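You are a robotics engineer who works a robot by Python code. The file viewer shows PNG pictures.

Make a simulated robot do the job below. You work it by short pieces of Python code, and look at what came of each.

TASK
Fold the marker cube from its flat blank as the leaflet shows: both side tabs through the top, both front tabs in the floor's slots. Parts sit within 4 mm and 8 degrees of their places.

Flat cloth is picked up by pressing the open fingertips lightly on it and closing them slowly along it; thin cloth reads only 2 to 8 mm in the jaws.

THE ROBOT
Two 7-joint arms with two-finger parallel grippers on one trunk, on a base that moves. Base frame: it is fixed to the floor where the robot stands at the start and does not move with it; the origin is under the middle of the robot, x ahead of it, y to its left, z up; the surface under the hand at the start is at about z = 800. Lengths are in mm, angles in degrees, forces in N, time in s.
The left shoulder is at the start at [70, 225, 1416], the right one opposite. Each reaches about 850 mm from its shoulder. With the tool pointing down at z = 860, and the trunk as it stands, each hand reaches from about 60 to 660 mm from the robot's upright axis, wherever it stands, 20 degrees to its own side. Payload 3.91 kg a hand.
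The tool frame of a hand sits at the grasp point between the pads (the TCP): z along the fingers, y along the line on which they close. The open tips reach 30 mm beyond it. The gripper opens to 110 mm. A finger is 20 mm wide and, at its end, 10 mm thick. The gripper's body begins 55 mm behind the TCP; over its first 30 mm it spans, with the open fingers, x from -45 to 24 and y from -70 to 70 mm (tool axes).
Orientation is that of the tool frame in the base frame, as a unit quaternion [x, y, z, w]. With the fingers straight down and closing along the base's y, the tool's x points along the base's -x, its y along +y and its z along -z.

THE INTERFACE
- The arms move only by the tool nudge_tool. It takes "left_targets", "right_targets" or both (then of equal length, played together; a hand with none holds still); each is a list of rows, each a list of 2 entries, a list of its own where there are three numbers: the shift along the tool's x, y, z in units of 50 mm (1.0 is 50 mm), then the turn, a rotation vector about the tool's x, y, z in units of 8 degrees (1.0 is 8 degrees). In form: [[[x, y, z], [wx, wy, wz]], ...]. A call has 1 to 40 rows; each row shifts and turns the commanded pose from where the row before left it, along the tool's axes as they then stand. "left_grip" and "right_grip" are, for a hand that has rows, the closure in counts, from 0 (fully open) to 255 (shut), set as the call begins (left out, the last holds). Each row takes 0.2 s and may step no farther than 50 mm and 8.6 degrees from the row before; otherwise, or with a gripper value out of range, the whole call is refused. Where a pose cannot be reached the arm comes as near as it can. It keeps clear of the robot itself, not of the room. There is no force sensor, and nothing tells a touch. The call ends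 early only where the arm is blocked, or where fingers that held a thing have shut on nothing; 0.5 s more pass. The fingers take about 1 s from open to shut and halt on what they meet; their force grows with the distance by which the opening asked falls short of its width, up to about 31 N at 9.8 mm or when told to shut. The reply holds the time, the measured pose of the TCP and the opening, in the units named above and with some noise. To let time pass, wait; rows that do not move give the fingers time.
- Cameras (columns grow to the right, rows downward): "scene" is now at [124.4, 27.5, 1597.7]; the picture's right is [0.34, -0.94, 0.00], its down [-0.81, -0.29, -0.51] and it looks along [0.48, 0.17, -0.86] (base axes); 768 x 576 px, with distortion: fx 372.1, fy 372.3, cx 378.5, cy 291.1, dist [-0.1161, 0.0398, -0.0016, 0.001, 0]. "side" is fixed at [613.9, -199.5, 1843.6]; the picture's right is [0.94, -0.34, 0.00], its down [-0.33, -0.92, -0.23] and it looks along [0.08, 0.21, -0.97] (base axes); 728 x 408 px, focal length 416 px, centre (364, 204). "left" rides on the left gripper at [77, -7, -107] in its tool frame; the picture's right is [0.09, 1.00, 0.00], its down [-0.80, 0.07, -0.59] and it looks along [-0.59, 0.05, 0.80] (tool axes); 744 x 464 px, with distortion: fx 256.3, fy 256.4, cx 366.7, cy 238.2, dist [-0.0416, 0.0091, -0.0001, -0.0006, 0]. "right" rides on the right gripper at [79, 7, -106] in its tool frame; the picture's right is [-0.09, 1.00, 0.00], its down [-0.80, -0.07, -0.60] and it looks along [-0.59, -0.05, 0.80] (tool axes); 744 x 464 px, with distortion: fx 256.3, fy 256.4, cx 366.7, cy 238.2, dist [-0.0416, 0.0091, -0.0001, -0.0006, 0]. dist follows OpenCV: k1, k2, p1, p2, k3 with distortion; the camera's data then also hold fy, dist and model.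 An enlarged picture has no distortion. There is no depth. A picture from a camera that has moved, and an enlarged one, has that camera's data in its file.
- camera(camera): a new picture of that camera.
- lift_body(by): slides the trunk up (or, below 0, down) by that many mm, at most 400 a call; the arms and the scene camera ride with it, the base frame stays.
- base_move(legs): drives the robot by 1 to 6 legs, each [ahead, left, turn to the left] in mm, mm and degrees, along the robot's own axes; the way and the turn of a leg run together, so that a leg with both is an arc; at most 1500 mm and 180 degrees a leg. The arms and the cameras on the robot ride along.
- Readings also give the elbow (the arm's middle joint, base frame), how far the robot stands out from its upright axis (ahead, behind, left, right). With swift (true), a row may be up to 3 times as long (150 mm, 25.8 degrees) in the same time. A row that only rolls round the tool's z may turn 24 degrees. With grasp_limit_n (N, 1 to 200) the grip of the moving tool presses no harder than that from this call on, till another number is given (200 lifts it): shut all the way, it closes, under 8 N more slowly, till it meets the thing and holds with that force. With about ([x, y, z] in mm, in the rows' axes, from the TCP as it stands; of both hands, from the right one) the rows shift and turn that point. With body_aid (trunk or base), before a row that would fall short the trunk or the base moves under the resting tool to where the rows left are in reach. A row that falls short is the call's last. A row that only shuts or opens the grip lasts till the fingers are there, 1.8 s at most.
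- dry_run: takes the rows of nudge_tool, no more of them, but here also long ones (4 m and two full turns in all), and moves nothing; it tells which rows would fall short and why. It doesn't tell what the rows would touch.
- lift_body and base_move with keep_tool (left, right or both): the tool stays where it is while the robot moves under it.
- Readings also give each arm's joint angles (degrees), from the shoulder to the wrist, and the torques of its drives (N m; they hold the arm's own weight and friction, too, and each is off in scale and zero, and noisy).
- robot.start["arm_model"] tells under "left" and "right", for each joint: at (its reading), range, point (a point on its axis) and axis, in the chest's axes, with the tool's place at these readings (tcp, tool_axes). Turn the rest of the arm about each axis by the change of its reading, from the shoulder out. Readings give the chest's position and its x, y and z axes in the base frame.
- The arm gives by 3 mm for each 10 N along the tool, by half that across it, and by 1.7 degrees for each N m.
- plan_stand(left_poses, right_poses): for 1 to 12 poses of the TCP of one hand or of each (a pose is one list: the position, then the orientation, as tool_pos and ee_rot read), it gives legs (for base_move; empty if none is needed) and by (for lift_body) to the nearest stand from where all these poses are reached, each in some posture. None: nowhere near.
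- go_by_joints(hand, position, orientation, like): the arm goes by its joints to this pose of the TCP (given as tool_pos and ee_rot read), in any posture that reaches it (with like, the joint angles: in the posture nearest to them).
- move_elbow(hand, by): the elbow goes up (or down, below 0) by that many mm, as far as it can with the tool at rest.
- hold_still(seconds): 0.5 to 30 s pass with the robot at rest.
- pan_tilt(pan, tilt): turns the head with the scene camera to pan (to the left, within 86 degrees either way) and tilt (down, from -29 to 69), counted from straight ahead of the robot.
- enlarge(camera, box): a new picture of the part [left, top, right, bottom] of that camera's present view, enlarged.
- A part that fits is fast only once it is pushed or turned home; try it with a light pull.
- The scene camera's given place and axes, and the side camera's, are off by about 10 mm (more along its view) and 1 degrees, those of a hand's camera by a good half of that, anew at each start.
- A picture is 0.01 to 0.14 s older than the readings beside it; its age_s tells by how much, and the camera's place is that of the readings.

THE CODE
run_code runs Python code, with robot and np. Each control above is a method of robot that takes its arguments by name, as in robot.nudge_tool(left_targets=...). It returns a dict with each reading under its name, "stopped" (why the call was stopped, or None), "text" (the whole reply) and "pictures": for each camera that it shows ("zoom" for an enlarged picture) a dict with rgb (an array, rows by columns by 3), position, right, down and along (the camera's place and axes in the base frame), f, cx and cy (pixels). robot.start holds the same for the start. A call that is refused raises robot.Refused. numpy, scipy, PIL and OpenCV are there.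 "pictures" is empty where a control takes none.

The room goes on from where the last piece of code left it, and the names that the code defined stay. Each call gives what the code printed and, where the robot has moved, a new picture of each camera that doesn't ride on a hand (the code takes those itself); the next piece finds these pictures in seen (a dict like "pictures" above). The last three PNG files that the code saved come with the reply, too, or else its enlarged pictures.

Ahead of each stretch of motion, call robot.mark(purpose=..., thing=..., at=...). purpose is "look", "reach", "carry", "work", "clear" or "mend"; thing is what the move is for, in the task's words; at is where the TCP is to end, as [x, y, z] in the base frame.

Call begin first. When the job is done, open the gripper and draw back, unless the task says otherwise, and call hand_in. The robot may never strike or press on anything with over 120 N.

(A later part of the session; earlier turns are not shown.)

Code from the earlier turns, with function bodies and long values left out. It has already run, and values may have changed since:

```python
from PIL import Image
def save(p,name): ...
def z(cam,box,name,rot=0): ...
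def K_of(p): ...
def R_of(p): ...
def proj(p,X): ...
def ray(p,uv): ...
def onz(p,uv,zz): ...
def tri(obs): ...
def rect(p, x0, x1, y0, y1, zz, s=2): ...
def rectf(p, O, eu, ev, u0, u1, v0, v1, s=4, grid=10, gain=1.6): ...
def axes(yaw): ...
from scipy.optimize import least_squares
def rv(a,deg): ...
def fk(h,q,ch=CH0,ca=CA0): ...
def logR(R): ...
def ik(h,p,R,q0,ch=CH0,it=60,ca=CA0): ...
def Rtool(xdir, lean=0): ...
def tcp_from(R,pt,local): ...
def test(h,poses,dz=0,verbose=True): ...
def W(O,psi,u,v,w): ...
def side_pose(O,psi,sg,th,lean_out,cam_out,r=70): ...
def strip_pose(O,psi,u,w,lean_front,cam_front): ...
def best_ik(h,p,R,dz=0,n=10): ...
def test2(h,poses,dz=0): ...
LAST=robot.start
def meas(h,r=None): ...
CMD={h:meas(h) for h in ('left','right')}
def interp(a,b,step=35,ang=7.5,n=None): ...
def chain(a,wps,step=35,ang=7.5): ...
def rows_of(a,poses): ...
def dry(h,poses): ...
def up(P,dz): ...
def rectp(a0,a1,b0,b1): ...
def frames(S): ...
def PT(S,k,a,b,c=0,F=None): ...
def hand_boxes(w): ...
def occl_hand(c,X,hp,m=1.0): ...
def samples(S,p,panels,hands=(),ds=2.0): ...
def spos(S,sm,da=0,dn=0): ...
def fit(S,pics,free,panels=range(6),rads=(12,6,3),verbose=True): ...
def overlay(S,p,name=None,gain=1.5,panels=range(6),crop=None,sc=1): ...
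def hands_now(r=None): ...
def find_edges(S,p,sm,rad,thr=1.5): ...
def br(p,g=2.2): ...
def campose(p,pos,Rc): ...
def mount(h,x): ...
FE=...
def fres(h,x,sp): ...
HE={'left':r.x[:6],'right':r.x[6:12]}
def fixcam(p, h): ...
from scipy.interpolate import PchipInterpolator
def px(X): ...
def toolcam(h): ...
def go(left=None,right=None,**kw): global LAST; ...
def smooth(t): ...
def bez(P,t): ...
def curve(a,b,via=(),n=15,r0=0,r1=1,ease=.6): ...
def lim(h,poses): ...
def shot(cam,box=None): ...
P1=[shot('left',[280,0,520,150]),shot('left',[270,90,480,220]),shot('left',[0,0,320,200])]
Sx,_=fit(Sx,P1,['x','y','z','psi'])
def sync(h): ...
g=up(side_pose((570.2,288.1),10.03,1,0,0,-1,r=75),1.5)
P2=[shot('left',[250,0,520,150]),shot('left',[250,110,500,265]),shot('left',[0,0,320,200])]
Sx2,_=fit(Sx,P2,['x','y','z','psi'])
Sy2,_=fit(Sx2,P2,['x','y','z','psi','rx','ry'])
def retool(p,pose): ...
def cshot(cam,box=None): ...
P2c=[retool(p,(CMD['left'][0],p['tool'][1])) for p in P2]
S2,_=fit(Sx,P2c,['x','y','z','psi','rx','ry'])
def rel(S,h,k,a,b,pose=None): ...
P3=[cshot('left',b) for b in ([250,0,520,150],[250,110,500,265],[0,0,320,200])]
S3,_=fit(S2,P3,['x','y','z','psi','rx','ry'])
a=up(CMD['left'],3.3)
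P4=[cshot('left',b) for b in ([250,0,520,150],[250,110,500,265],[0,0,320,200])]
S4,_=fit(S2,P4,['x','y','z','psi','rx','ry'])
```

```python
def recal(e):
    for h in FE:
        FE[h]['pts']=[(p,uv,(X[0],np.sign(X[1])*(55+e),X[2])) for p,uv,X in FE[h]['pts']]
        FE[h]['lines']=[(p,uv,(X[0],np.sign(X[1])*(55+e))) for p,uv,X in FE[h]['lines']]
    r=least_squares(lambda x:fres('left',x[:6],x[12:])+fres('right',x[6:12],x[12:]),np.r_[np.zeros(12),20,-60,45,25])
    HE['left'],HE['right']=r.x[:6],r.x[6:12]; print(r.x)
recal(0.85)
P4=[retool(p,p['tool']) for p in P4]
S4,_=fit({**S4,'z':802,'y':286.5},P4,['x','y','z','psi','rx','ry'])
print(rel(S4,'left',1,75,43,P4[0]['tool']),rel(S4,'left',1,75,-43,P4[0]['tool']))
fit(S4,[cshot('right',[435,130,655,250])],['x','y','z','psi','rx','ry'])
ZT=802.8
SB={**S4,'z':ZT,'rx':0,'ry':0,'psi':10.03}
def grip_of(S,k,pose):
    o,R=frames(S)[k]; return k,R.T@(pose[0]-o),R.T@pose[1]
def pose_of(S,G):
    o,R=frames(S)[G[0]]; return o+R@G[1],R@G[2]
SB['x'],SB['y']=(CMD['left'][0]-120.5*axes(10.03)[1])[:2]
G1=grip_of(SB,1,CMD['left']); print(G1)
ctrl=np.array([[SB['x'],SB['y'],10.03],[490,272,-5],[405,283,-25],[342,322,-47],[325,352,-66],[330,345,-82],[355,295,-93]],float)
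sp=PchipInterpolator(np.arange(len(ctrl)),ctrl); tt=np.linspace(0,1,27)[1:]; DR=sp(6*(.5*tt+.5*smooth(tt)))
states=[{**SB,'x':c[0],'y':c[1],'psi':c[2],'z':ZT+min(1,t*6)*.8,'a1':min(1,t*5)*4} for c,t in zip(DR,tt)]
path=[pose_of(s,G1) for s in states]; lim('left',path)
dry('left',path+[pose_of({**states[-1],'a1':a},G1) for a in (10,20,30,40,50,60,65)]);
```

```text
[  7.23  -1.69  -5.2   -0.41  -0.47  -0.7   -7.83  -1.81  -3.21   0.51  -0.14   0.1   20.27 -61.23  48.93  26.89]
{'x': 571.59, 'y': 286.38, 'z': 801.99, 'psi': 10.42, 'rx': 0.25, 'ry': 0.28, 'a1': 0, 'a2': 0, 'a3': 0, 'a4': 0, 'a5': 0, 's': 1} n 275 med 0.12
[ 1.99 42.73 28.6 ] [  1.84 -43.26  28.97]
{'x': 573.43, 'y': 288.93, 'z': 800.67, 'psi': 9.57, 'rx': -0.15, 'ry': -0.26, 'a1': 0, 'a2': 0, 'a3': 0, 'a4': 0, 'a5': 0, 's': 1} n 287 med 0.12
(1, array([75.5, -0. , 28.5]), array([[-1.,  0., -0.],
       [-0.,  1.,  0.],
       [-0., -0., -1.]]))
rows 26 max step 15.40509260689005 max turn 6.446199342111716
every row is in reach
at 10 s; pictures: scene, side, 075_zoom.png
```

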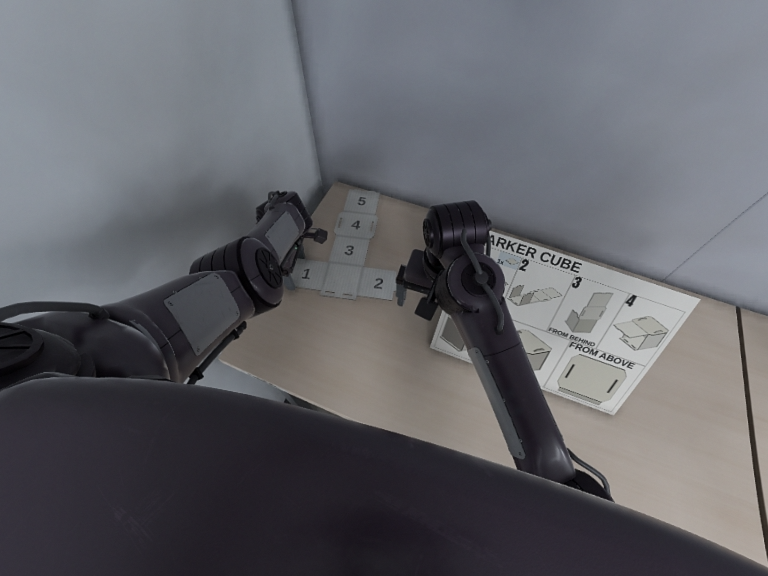

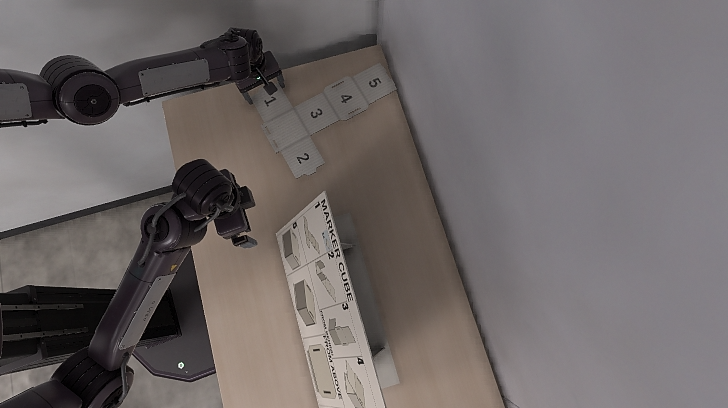

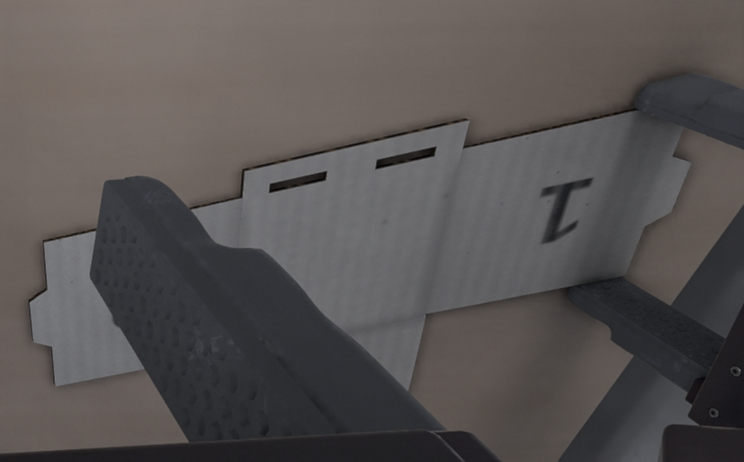

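```python
robot.mark(purpose='carry',thing='the flat blank, to where both hands can fold it',at=path[-1][0].tolist())
r=go(left=path[:11])
Sc=states[10]
Pa=[cshot('left',b) for b in ([250,0,520,150],[250,110,500,265],[0,0,320,200])]
Sa,_=fit(Sc,[cshot('left')],['x','y','z','psi'])
Sa,_=fit(Sa,Pa,['x','y','z','psi','rx','ry','a1']); print(Sc)
print(rel(Sa,'left',1,75,43,Pa[0]['tool']),rel(Sa,'left',1,75,-43,Pa[0]['tool']))
overlay(Sa,Pa[1],'a.png');
```

```text
t 12.4 stopped None
left cmd [439.92 394.72 837.3 ] read-cmd [-0.42  0.08 -2.1 ] cam-cmd [ 0.48 -1.95 -0.71] rot [-0.32 -0.22 -0.22] w 84.8
   q [12.0, -6.1, 29.2, 70.1, 38.9, -69.8, -10.2] tq [10.81, 2.17, -3.11, 7.15, 0.03, 0.02, 0.0] elbow [149.3, 201.3, 1128.1] chest [3.5, 1.5, 1415.8]
{'x': 372.5, 'y': 295.8, 'z': 803.08, 'psi': -34.47, 'rx': 0, 'ry': 0, 'a1': 4, 'a2': 0, 'a3': 0, 'a4': 0, 'a5': 0, 's': 1} n 210 med 0.11
{'x': 372.53, 'y': 295.75, 'z': 802.89, 'psi': -34.47, 'rx': 0.41, 'ry': 0.11, 'a1': 3.55, 'a2': 0, 'a3': 0, 'a4': 0, 'a5': 0, 's': 1} n 277 med 0.15
{'x': np.float64(373.08807481673654), 'y': np.float64(297.07004161833197), 'z': 803.5999999999999, 'psi': np.float64(-34.38829042893467), 'rx': 0, 'ry': 0, 'a1': 4, 'a2': 0, 'a3': 0, 'a4': 0, 'a5': 0, 's': 1}
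[ 1.93 42.72 28.49] [  1.77 -43.28  29.22]
at 12 s; pictures: scene, side, a.png
```

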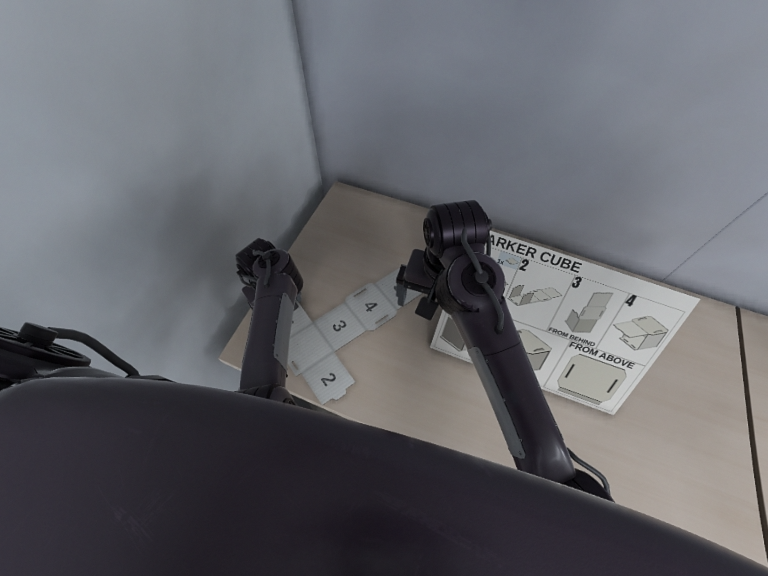

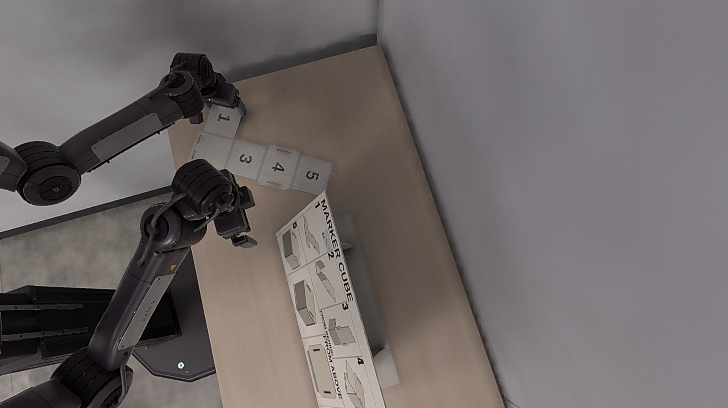

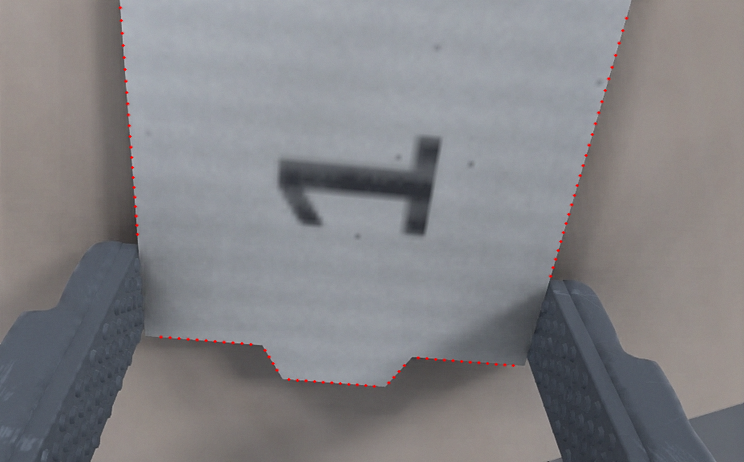

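```python
G1=(1,np.array([76.8,0,28.6]),G1[2])
Sw={**states[-1],'z':803.2}
r=go(left=[pose_of(s,G1) for s in states[11:]])
fold=[pose_of({**Sw,'a1':a},G1) for a in np.linspace(4,34,7)[1:]]
robot.mark(purpose='work',thing='side 1, folded up',at=pose_of({**Sw,'a1':66},G1)[0].tolist())
r=go(left=fold)
Sc={**Sw,'a1':34}
pf=cshot('left'); Sa,_=fit(Sc,[pf],['x','y','z','psi','rx','ry','a1']); overlay(Sa,pf,'a.png')
print(rel(Sa,'left',1,75,43,pf['tool']),rel(Sa,'left',1,75,-43,pf['tool']),rel(Sa,'left',1,0,0,pf['tool']))
pr=cshot('right'); overlay(Sa,pr,'b.png');
```

```text
t 16.4 stopped None
left cmd [474.45 288.74 837.49] read-cmd [ 1.15  0.76 -2.39] cam-cmd [ 1.36  1.75 -2.2 ] rot [-0.29 -0.11  0.29] w 84.8
   q [6.7, -4.7, 13.0, 72.7, 16.8, -73.5, -31.9] tq [10.37, 0.39, -1.95, 7.44, -0.09, -0.03, -0.06] elbow [121.3, 205.2, 1119.9] chest [3.9, 1.0, 1415.8]
t 18.8 stopped None
left cmd [447.55 290.15 869.86] read-cmd [ 0.25  1.75 -0.46] cam-cmd [ 0.44  0.68 -0.57] rot [-0.03  0.22  0.11] w 85.4
   q [-16.2, -3.1, 16.4, 94.2, -17.0, -44.1, -3.6] tq [4.77, 0.99, -0.82, 7.71, -0.17, 0.56, -0.05] elbow [2.5, 216.0, 1122.6] chest [3.2, 1.0, 1415.0]
{'x': 353.18, 'y': 294.34, 'z': 803.76, 'psi': -92.69, 'rx': 2.8, 'ry': -0.06, 'a1': 28.37, 'a2': 0, 'a3': 0, 'a4': 0, 'a5': 0, 's': 1} n 214 med 0.12
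[ 1.9  42.87 28.92] [  1.63 -43.13  29.07] [76.69 -0.37 25.58]
at 19 s; pictures: scene, side, a.png, b.png
```

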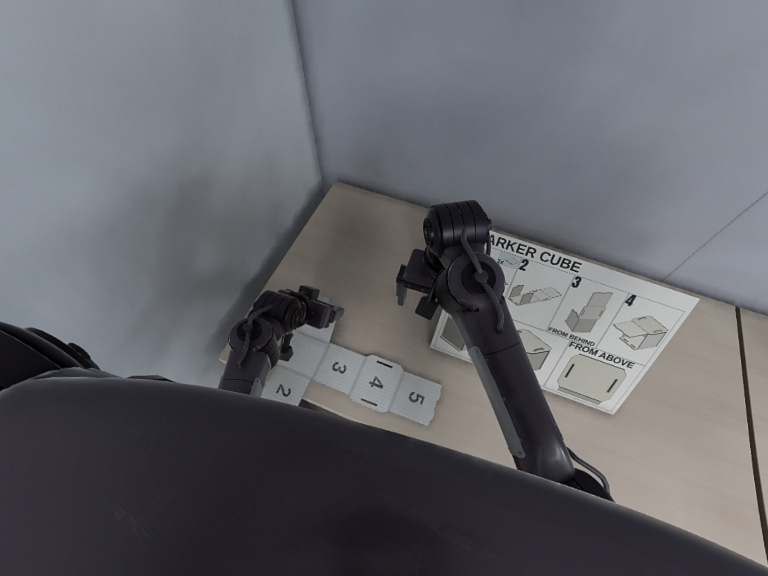

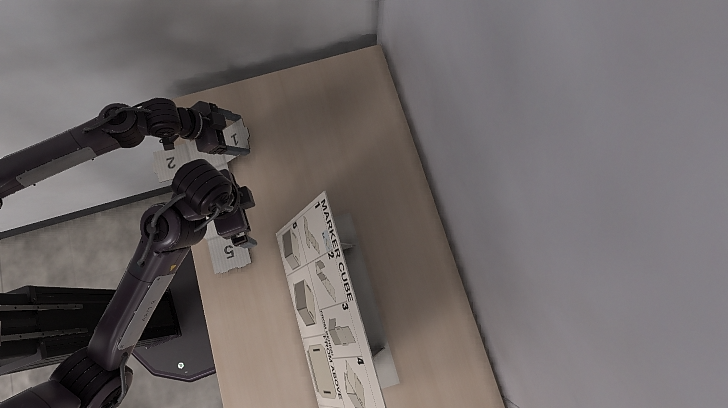

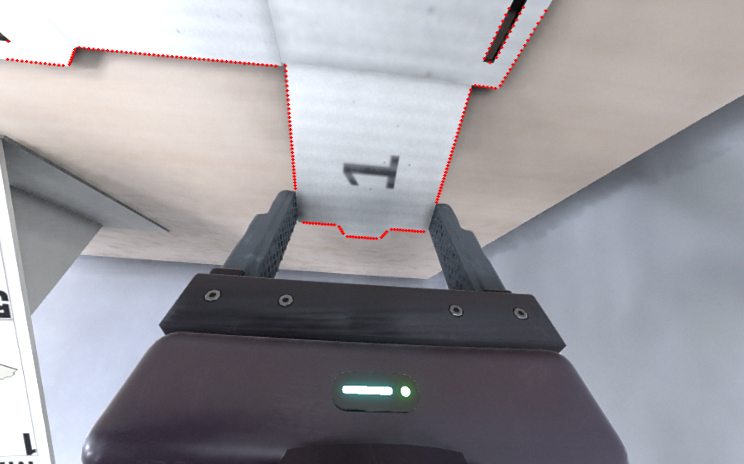

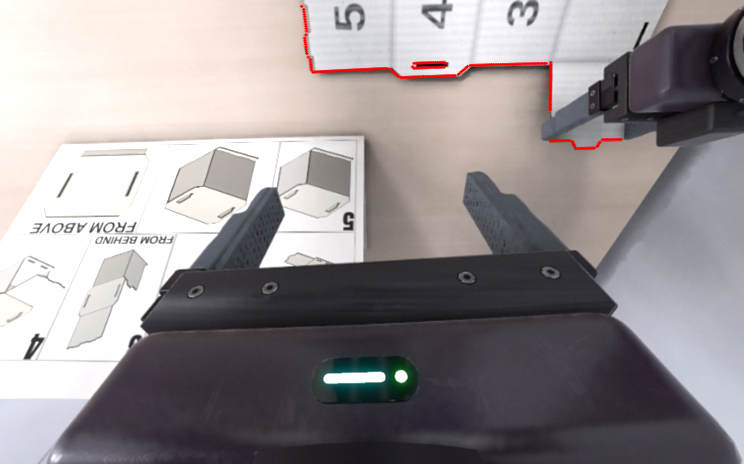

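```python
fold=[pose_of({**Sw,'a1':a,'z':803.2-2.0*min(1,(a-34)/15)},G1) for a in np.linspace(34,66,7)[1:]]
Rl=fold[-1][1]; print('camera at',fold[-1][0]+Rl@[84,-9,-112])
r=go(left=fold,left_grip=255,grasp_limit_n=20)
Sc={**Sw,'a1':62}
pf=cshot('left'); pr=cshot('right',[400,0,744,200])
Sa,_=fit(Sc,[pf],['x','y','z','psi','rx','ry','a1'],rads=(20,10,5,3)); overlay(Sa,pf,'a.png')
print(rel(Sa,'left',1,75,43,pf['tool']),rel(Sa,'left',1,75,-43,pf['tool']),rel(Sa,'left',1,0,0,pf['tool']))
Sb,_=fit(Sa,[pr],['x','y','z','psi','rx','ry','a1'],rads=(20,10,5,3))
overlay(Sb,pr,'b.png',gain=1.2);
```

```text
camera at [268.27 290.53 851.81]
t 20.5 stopped None
left cmd [405.04 292.38 882.99] read-cmd [ 0.26  0.92 -0.79] cam-cmd [ 1.1   0.53 -1.47] rot [-0.09  0.18 -0.21] w 84.7
   q [-28.6, -5.9, 21.7, 91.1, -24.9, 3.1, -7.0] tq [0.21, 0.86, -0.76, 7.39, -0.31, 0.72, -0.09] elbow [-59.8, 203.9, 1145.2] chest [3.0, 1.0, 1415.0]
{'x': 351.66, 'y': 294.99, 'z': 801.79, 'psi': -93.23, 'rx': 1.12, 'ry': -0.23, 'a1': 61.72, 'a2': 0, 'a3': 0, 'a4': 0, 'a5': 0, 's': 1} n 227 med 0.13
[ 1.93 42.88 29.15] [  1.76 -43.12  29.02] [76.74 -0.26 25.18]
{'x': 352.94, 'y': 297.7, 'z': 799.47, 'psi': -93.38, 'rx': 3.27, 'ry': 0.12, 'a1': 59.51, 'a2': 0, 'a3': 0, 'a4': 0, 'a5': 0, 's': 1} n 231 med 0.11
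at 20 s; pictures: scene, side, a.png, b.png
```

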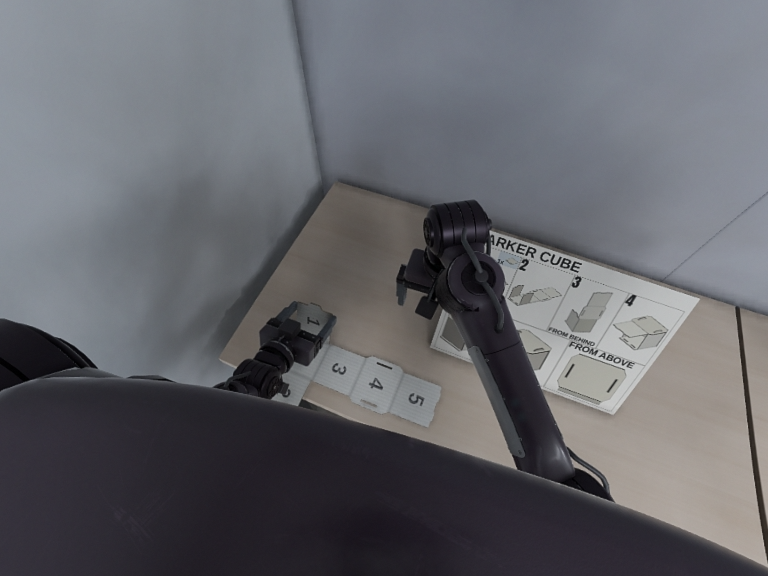

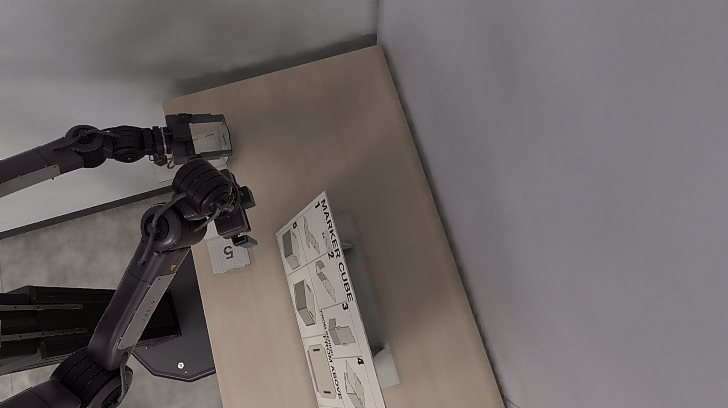

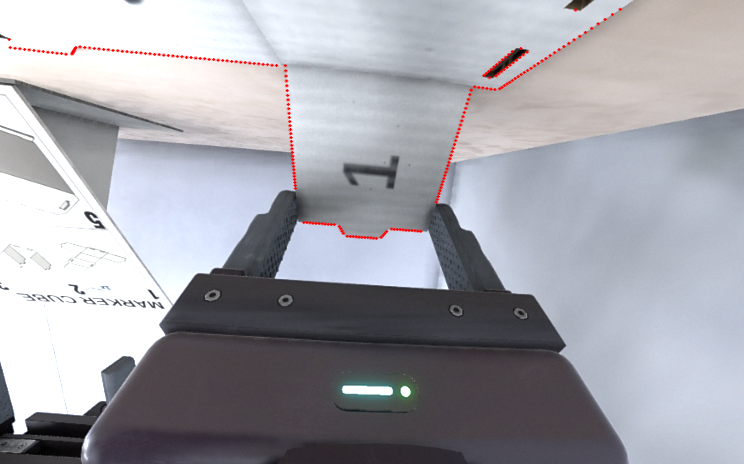

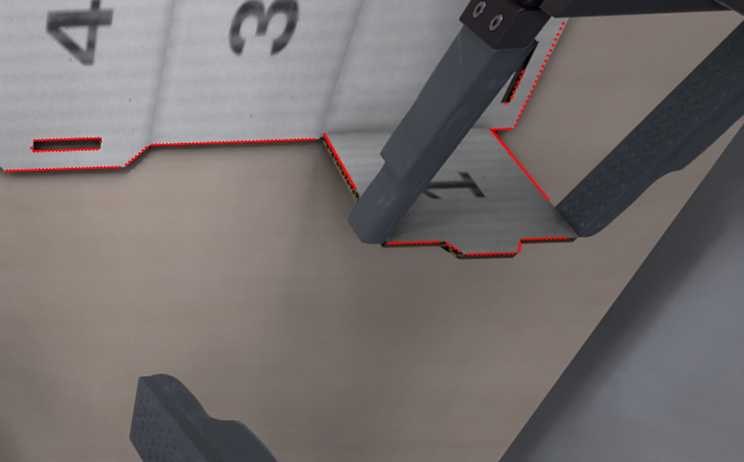

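```python
def tip_of(P,l=(0,0,30)): return P[0]+P[1]@np.array(l,float)
def curve_tip(a,b,via=(),l=(0,0,30),**kw):
    l=np.array(l,float); return [(p-R@l,R) for p,R in curve((tip_of(a,l),a[1]),(tip_of(b,l),b[1]),via,**kw)]
eu,ev,ew=axes(-93)
R=Rtool(-ev,22); tp=tip_of(CMD['left'])+ev*16+[0,0,-14]
b=(tp-R@[0,0,30],R)
path=curve_tip(CMD['left'],b,n=8); lim('left',path)
robot.mark(purpose='reach',thing='side 1, for a deeper grip to fold it past upright',at=b[0].tolist())
r=go(left=[CMD['left']]*3+path,left_grip=20)
pf=cshot('left'); pr=cshot('right',[400,0,744,200]); save(pf,'a.png'); save(pr,'b.png')
```

```text
rows 8 max step 5.152405740123638 max turn 6.531249999999995
t 23.7 stopped None
left cmd [437.17 290.69 884.61] read-cmd [ 0.93  1.01 -0.51] cam-cmd [-1.15  0.65 -0.28] rot [-0.02 -0.35  0.11] w 101.8
   q [-13.7, -1.7, 15.3, 97.4, -18.0, -61.1, -0.4] tq [5.66, 0.62, -1.05, 7.98, -0.07, 0.31, -0.06] elbow [18.8, 221.3, 1123.0] chest [3.5, 1.0, 1415.1]
at 24 s; pictures: scene, side, a.png, b.png
```

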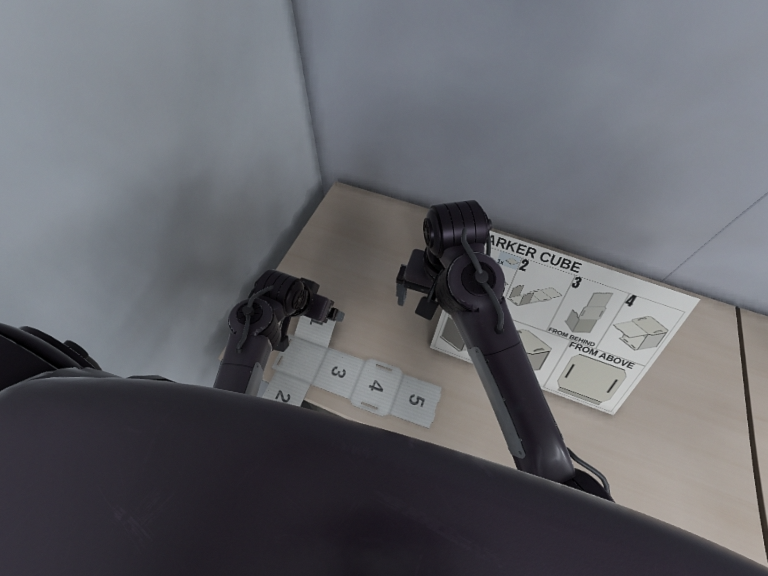

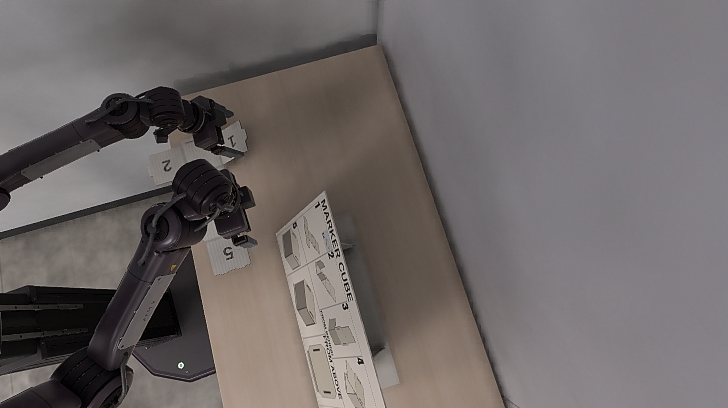

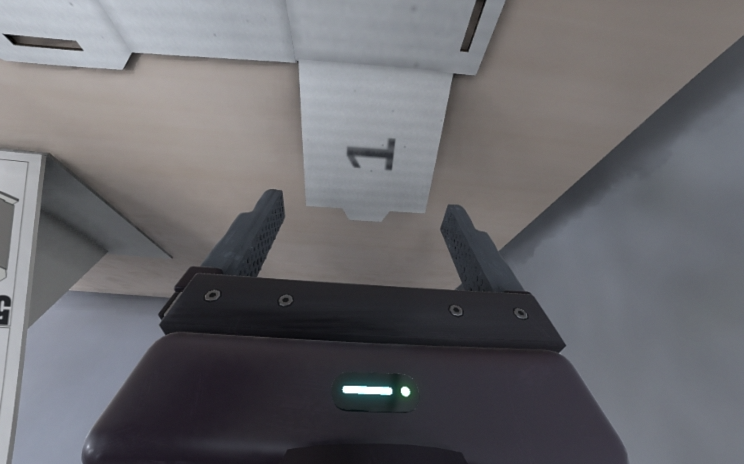

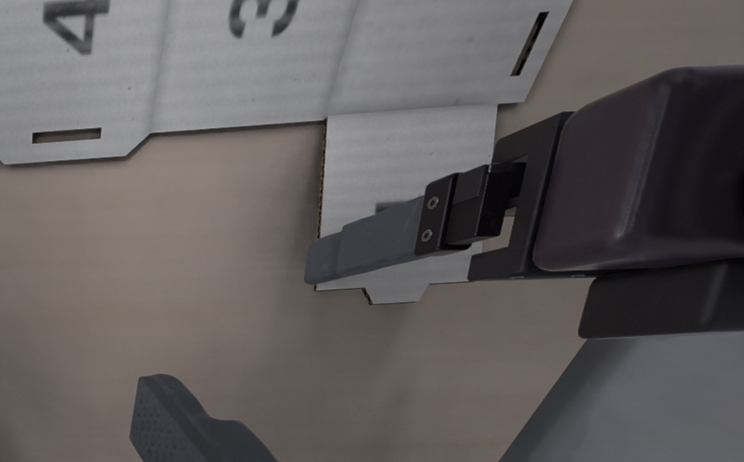

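```python
def fitpts(S,obs,free):
    S=dict(S)
    def res(x):
        S2={**S,**dict(zip(free,x))}; F=frames(S2)
        return np.concatenate([proj(p,PT(S2,*q,F=F))[0]-uv for p,uv,q in obs])
    r=least_squares(res,[S[k] for k in free]); S.update(zip(free,map(float,r.x))); print({k:round(S[k],2) for k in free},np.round(r.fun,1)); return S
Sc=fitpts({**Sw,'a1':25},[(pf,(298,60),(1,0,-43,1.5)),(pf,(453,73),(1,0,43,1.5)),(pf,(306,205),(1,88.2,-43,1.5)),(pf,(425,213),(1,88.2,43,1.5)),(pf,(476,75),(0,-56,45,1.5)),(pf,(123,69),(4,12,56,1.5))],['x','y','psi','a1'])
Sa,_=fit(Sc,[pf],['x','y','z','psi','rx','ry','a1'],rads=(6,3)); 
Sb,_=fit(Sa,[pr],['x','y','z','psi','a1'],rads=(10,5,3))
overlay(Sa,pf,'a.png');
ps_=cshot('scene',[230,290,460,440]); fit(Sa,[ps_],['x','y','z','psi','a2']); save(ps_,'b.png')
```

```text
{'x': 341.6, 'y': 292.86, 'psi': -91.01, 'a1': 25.63} [-0.1 -0.6  1.1 -0.5  0.7  0.6 -0.5 -0.1  0.4  1.1 -1.8  1.5]
{'x': 341.82, 'y': 292.88, 'z': 801.5, 'psi': -91.03, 'rx': 0.76, 'ry': 0.11, 'a1': 26.65, 'a2': 0, 'a3': 0, 'a4': 0, 'a5': 0, 's': 1} n 289 med 0.08
{'x': 343.39, 'y': 296.93, 'z': 799.47, 'psi': -91.59, 'rx': 0.76, 'ry': 0.11, 'a1': 26.71, 'a2': 0, 'a3': 0, 'a4': 0, 'a5': 0, 's': 1} n 219 med 0.12
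{'x': 342.13, 'y': 289.1, 'z': 802.61, 'psi': -90.43, 'rx': 0.76, 'ry': 0.11, 'a1': 26.65, 'a2': 2.88, 'a3': 0, 'a4': 0, 'a5': 0, 's': 1} n 563 med 0.12
at 24 s; pictures: a.png, b.png
```

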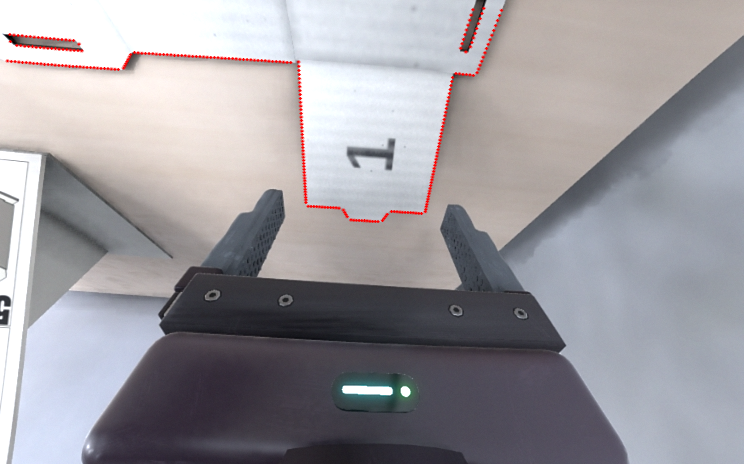

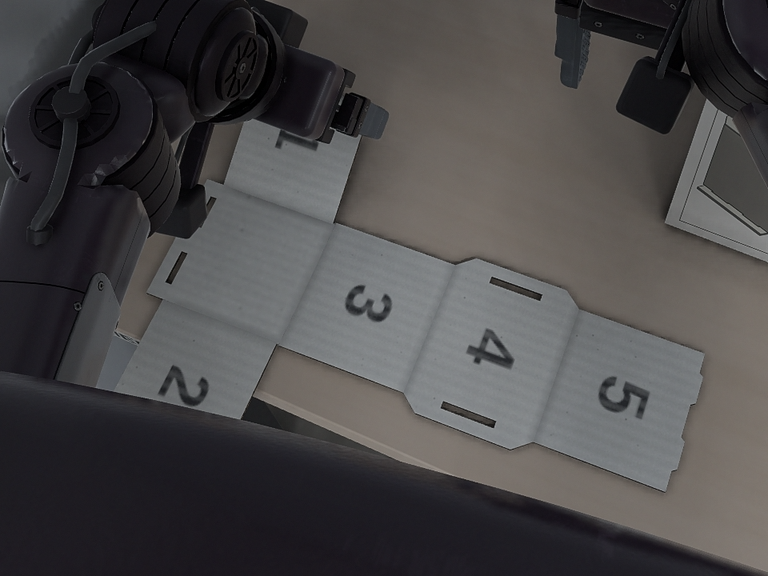

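```python
SB={**Sa,'z':ZT,'rx':0,'ry':0,'a1':27.0}
eu,ev,ew=axes(SB['psi'])
def plan1(lean,amax,dx=0):
    R=Rtool(-ev,-lean); g=(PT(SB,1,63,0)-R@[5,0,30],R); G=grip_of(SB,1,g)
    app=curve_tip(CMD['left'],g,n=10)
    sw=[pose_of({**SB,'a1':a,'x':SB['x']+dx*(a-27)/(amax-27)},G) for a in np.linspace(27,amax,15)[1:]]
    print(lean,'cam end',tip_of(sw[-1],(84,-9,-112)),'body',tip_of(sw[-1],(24,0,-55)))
    return g,G,app,sw
for lean in (25,30,35,40):
    g,G,app,sw=plan1(lean,125); dry('left',app+sw)
```

```text
25 cam end [191.65 286.57 820.38] body [263.86 294.28 861.09]
every row is in reach
30 cam end [189.29 286.61 834.35] body [264.77 294.26 868.63]
every row is in reach
35 cam end [188.16 286.63 848.48] body [266.34 294.23 876.07]
every row is in reach
40 cam end [188.26 286.63 862.66] body [268.54 294.2  883.34]
every row is in reach
at 24 s; pictures: scene, side
```

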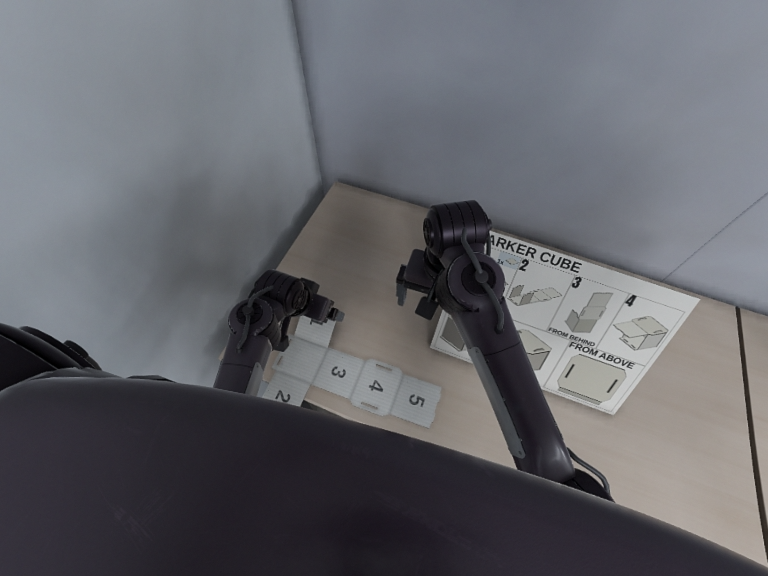

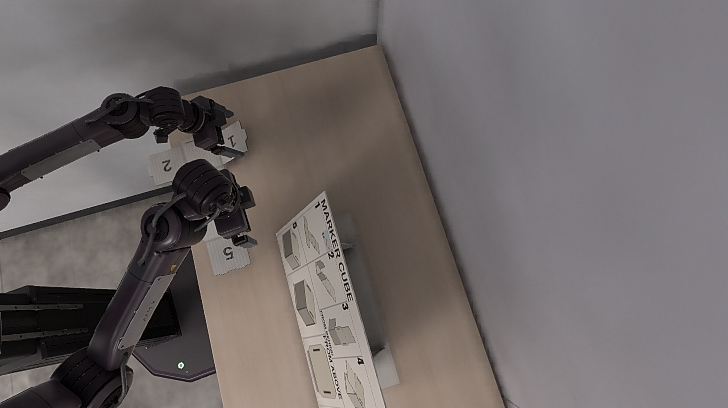

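```python
SB['z']=802.3
g,G,app,sw=plan1(35,122); lim('left',app)
app=curve_tip(CMD['left'],g,n=10,ease=.4)
robot.mark(purpose='reach',thing='side 1, for a deeper grip to fold it past upright',at=g[0].tolist())
r=go(left=app)
pf=cshot('left'); Sa,_=fit(SB,[pf],['x','y','z','psi','rx','ry','a1']); overlay(Sa,pf,'a.png')
print(rel(Sa,'left',1,63,43,pf['tool']),rel(Sa,'left',1,63,-43,pf['tool']),rel(Sa,'left',1,0,0,pf['tool']))
pr=cshot('right',[400,0,744,200]); Sb,_=fit(Sb,[pr],['x','y','z','psi','a1'],rads=(10,5,3)); save(pr,'b.png')
```

```text
35 cam end [190.82 286.59 858.31] body [270.33 294.16 881.77]
rows 10 max step 5.448148701222331 max turn 6.798129356824851
t 27.6 stopped None
left cmd [464.24 290.69 852.61] read-cmd [ 2.36  0.31 -0.11] cam-cmd [2.7  0.3  0.68] rot [ 0.01  0.   -0.08] w 101.8
   q [40.0, 8.2, 4.5, 20.0, -30.3, -95.8, 20.2] tq [16.48, 1.01, -0.61, 5.8, -0.15, -0.5, -0.14] elbow [276.5, 270.9, 1200.3] chest [6.2, 1.3, 1415.1]
{'x': 339.96, 'y': 294.18, 'z': 800.88, 'psi': -91.41, 'rx': 0.46, 'ry': 0.28, 'a1': 27.4, 'a2': 0, 'a3': 0, 'a4': 0, 'a5': 0, 's': 1} n 382 med 0.06
[ 6.71 43.4  31.22] [  6.85 -42.59  31.82] [35.52  0.84 87.58]
{'x': 343.47, 'y': 296.85, 'z': 799.59, 'psi': -91.59, 'rx': 0.76, 'ry': 0.11, 'a1': 26.8, 'a2': 0, 'a3': 0, 'a4': 0, 'a5': 0, 's': 1} n 287 med 0.1
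at 28 s; pictures: scene, side, a.png, b.png
```

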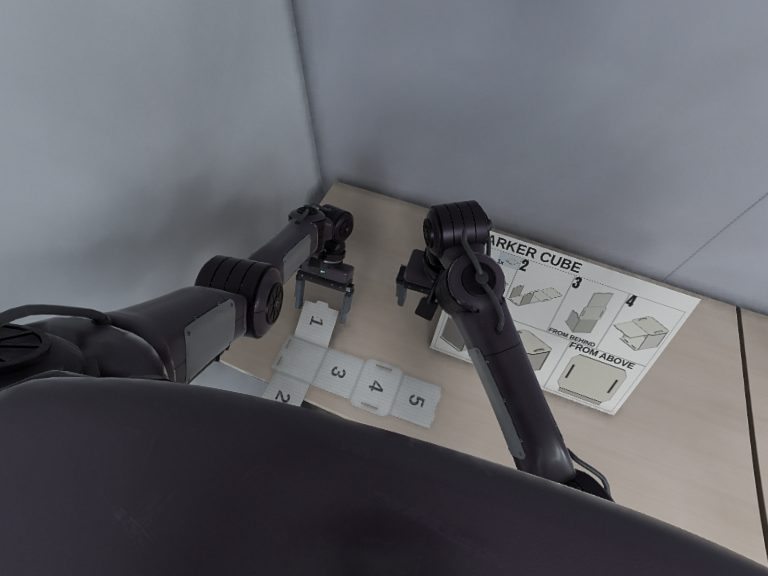

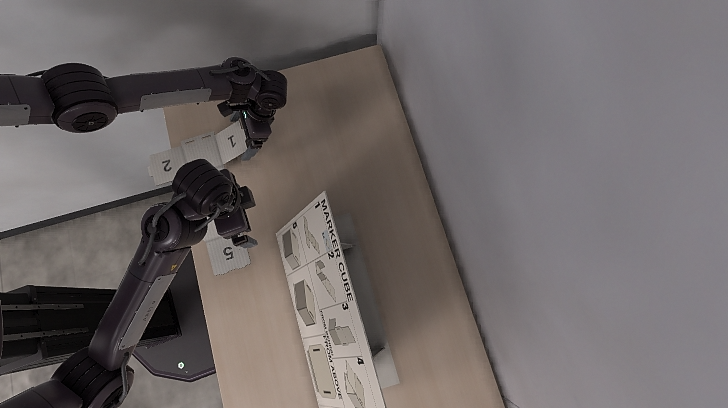

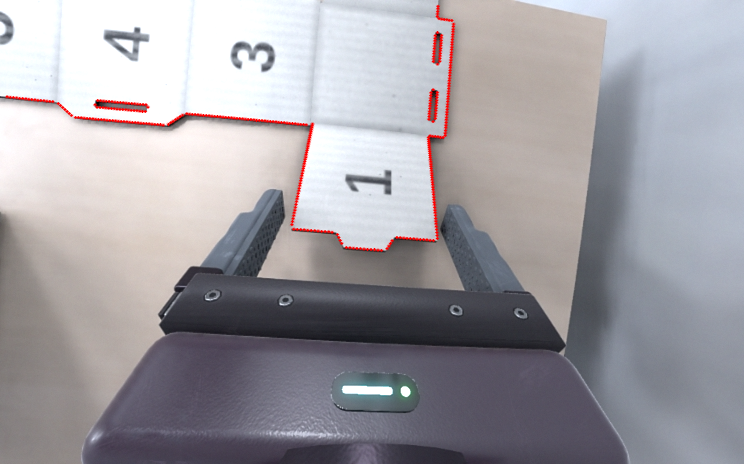

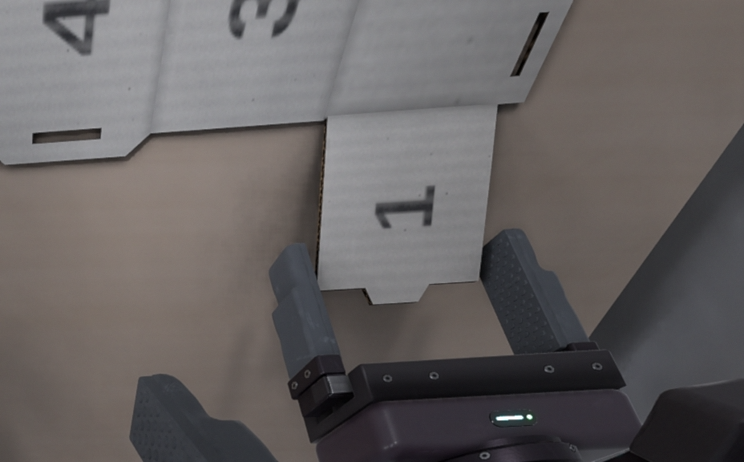

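```python
CAL=[pf]
r=go(left=[CMD['left']],left_grip=255,grasp_limit_n=22)
pf=cshot('left'); Sa,_=fit(Sa,[pf],['x','y','z','psi','rx','ry','a1'])
print(rel(Sa,'left',1,63,43,pf['tool']),rel(Sa,'left',1,63,-43,pf['tool']),rel(Sa,'left',1,0,0,pf['tool']))
hinge_t=rel(Sa,'left',1,0,0,pf['tool']); hinge_t[1]=0
def about_y(P,l,deg,shift=(0,0,0)):
    # turn the tool about its own y axis through the tool-frame point l
    c=tip_of(P,l)+np.array(shift,float); R=P[1]@rv([0,1,0],deg); return (c-R@np.array(l,float),R)
Pg=CMD['left']; print('hinge',tip_of(Pg,hinge_t), about_y(Pg,hinge_t,-90))
def ease(n,e=.5): t=np.arange(1,n+1)/n; return e*smooth(t)+(1-e)*t
sw=[about_y(Pg,hinge_t,-(121-27.2)*t,[15*t,0,1.2*t]) for t in ease(16)]; lim('left',sw)
if sw[-1][0][2]>850:
    robot.mark(purpose='work',thing='side 1, folded past upright to set its crease',at=sw[-1][0].tolist())
    r=go(left=sw)
    pf=cshot('left'); pr=cshot('right',[400,0,744,200])
    Sc={**Sa,'x':Sa['x']+15,'z':802,'a1':120}
    Sa,_=fit(Sc,[pf],['x','y','z','psi','rx','ry','a1']); overlay(Sa,pf,'a.png')
    print(rel(Sa,'left',1,63,43,pf['tool']),rel(Sa,'left',1,63,-43,pf['tool']),rel(Sa,'left',1,0,0,pf['tool']))
    save(pr,'b.png')
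```

```text
t 28.6 stopped None
left cmd [464.24 290.69 852.61] read-cmd [ 2.86  1.31 -1.31] cam-cmd [ 1.19  1.1  -0.13] rot [-0.12 -0.08 -0.04] w 85.1
   q [39.9, 8.3, 4.6, 20.1, -30.5, -95.7, 20.3] tq [16.19, 2.01, -0.67, 5.97, -0.18, -0.54, -0.09] elbow [276.2, 270.3, 1199.3] chest [6.4, 1.2, 1415.1]
{'x': 340.73, 'y': 293.53, 'z': 801.62, 'psi': -91.43, 'rx': 0.53, 'ry': 0.22, 'a1': 27.32, 'a2': 0, 'a3': 0, 'a4': 0, 'a5': 0, 's': 1} n 351 med 0.06
[ 6.54 42.84 30.05] [  6.7  -43.16  30.77] [35.45  0.37 86.42]
hinge [385.64 292.1  802.15] (array([335.19, 293.  , 880.76]), array([[-0.57,  0.02,  0.82],
       [ 0.01,  1.  , -0.01],
       [-0.82, -0.  , -0.57]]))
rows 16 max step 10.798235086000838 max turn 7.305224609375013
t 32.9 stopped None
left cmd [345.09 293.09 878.45] read-cmd [ 1.21  1.31 -2.85] cam-cmd [ 1.14  1.24 -1.13] rot [-0.31 -0.48 -0.03] w 84.7
   q [-41.8, 21.6, -5.9, 99.2, 8.8, 1.5, 20.0] tq [-2.3, 2.98, 1.36, 6.25, 0.58, 0.6, -0.13] elbow [-98.8, 333.9, 1193.7] chest [3.3, 2.3, 1415.3]
{'x': 356.71, 'y': 292.47, 'z': 802.92, 'psi': -90.82, 'rx': 0.57, 'ry': -0.15, 'a1': 121.31, 'a2': 0, 'a3': 0, 'a4': 0, 'a5': 0, 's': 1} n 416 med 0.15
[ 6.62 42.9  30.89] [  6.63 -43.1   31.32] [35.62  0.18 87.04]
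at 33 s; pictures: scene, side, a.png, b.png
```

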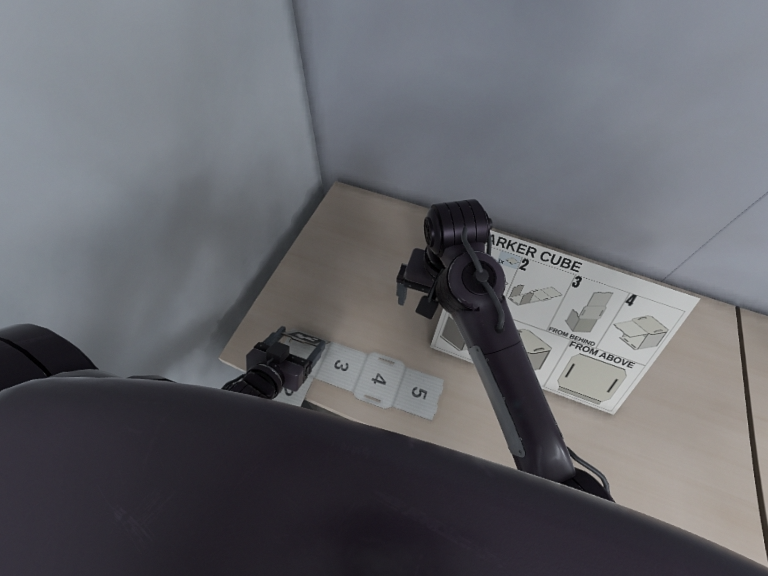

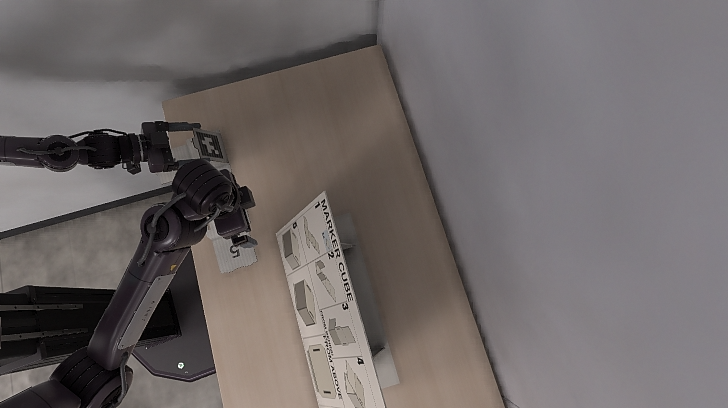

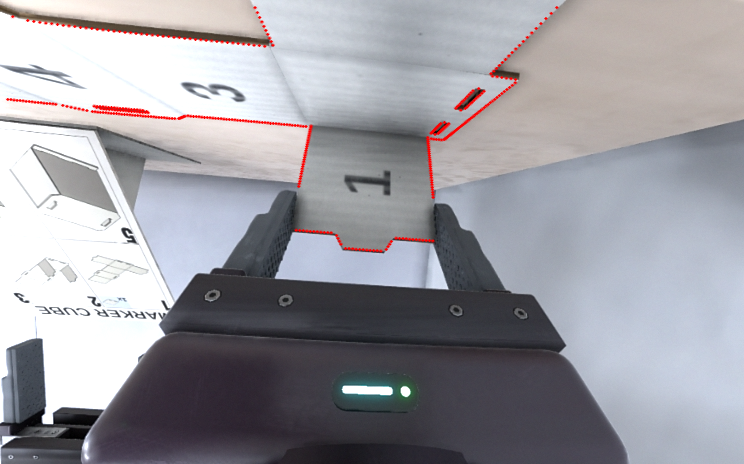

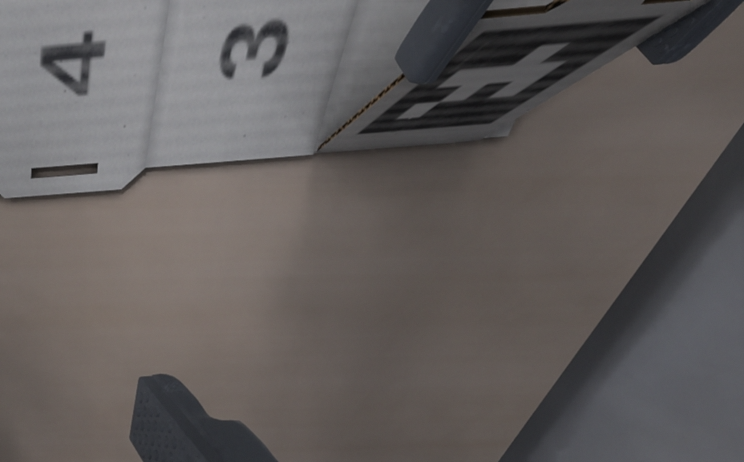

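```python
Pz=[cshot('left',b) for b in ([260,100,520,262],[240,0,560,200],[0,0,320,200])]
Sa,_=fit(Sa,Pz,['x','y','z','psi','rx','ry','a1','a2','a3']); 
Pk=CMD['left']
back=[about_y(Pk,hinge_t,35*t,[0,0,-.3*t]) for t in ease(7)]
r=go(left=back)
r=go(left=[CMD['left']],left_grip=25)
pf=cshot('left'); pr=cshot('right',[400,0,744,200]); save(pf,'a.png'); save(pr,'b.png')
Sr,_=fit({**Sa,'a1':85,'a2':0,'a3':0},[pf],['x','y','z','psi','rx','ry','a1'],rads=(20,10,5,3)); overlay(Sr,pf,'a.png');
```

```text
{'x': 356.79, 'y': 292.43, 'z': 802.9, 'psi': -90.79, 'rx': 0.61, 'ry': -0.09, 'a1': 120.94, 'a2': 0.77, 'a3': 0.08, 'a4': 0, 'a5': 0, 's': 1} n 637 med 0.18
t 34.8 stopped None
left cmd [398.2  292.14 896.43] read-cmd [ 0.3   1.16 -0.83] cam-cmd [ 0.11  0.6  -0.84] rot [-0.2  -0.07  0.11] w 84.7
   q [-23.0, 24.1, 1.5, 105.0, -29.7, -51.9, 40.3] tq [2.48, 3.32, 1.54, 6.08, 0.18, -0.02, -0.06] elbow [-20.3, 346.5, 1157.1] chest [3.8, 2.3, 1415.2]
t 35.7 stopped None
left cmd [398.2  292.14 896.43] read-cmd [ 0.8   0.06 -2.43] cam-cmd [-0.42  0.3  -2.16] rot [-0.21  0.04  0.11] w 98.8
   q [-22.9, 24.0, 1.4, 104.9, -29.6, -51.9, 40.3] tq [2.5, 4.36, 2.08, 7.47, 0.48, 0.37, -0.12] elbow [-18.4, 348.2, 1154.9] chest [3.6, 0.6, 1414.8]
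{'x': 355.93, 'y': 292.74, 'z': 803.02, 'psi': -90.63, 'rx': 0.22, 'ry': 0.09, 'a1': 61.73, 'a2': 0, 'a3': 0, 'a4': 0, 'a5': 0, 's': 1} n 368 med 0.09
at 36 s; pictures: scene, side, b.png, a.png
```

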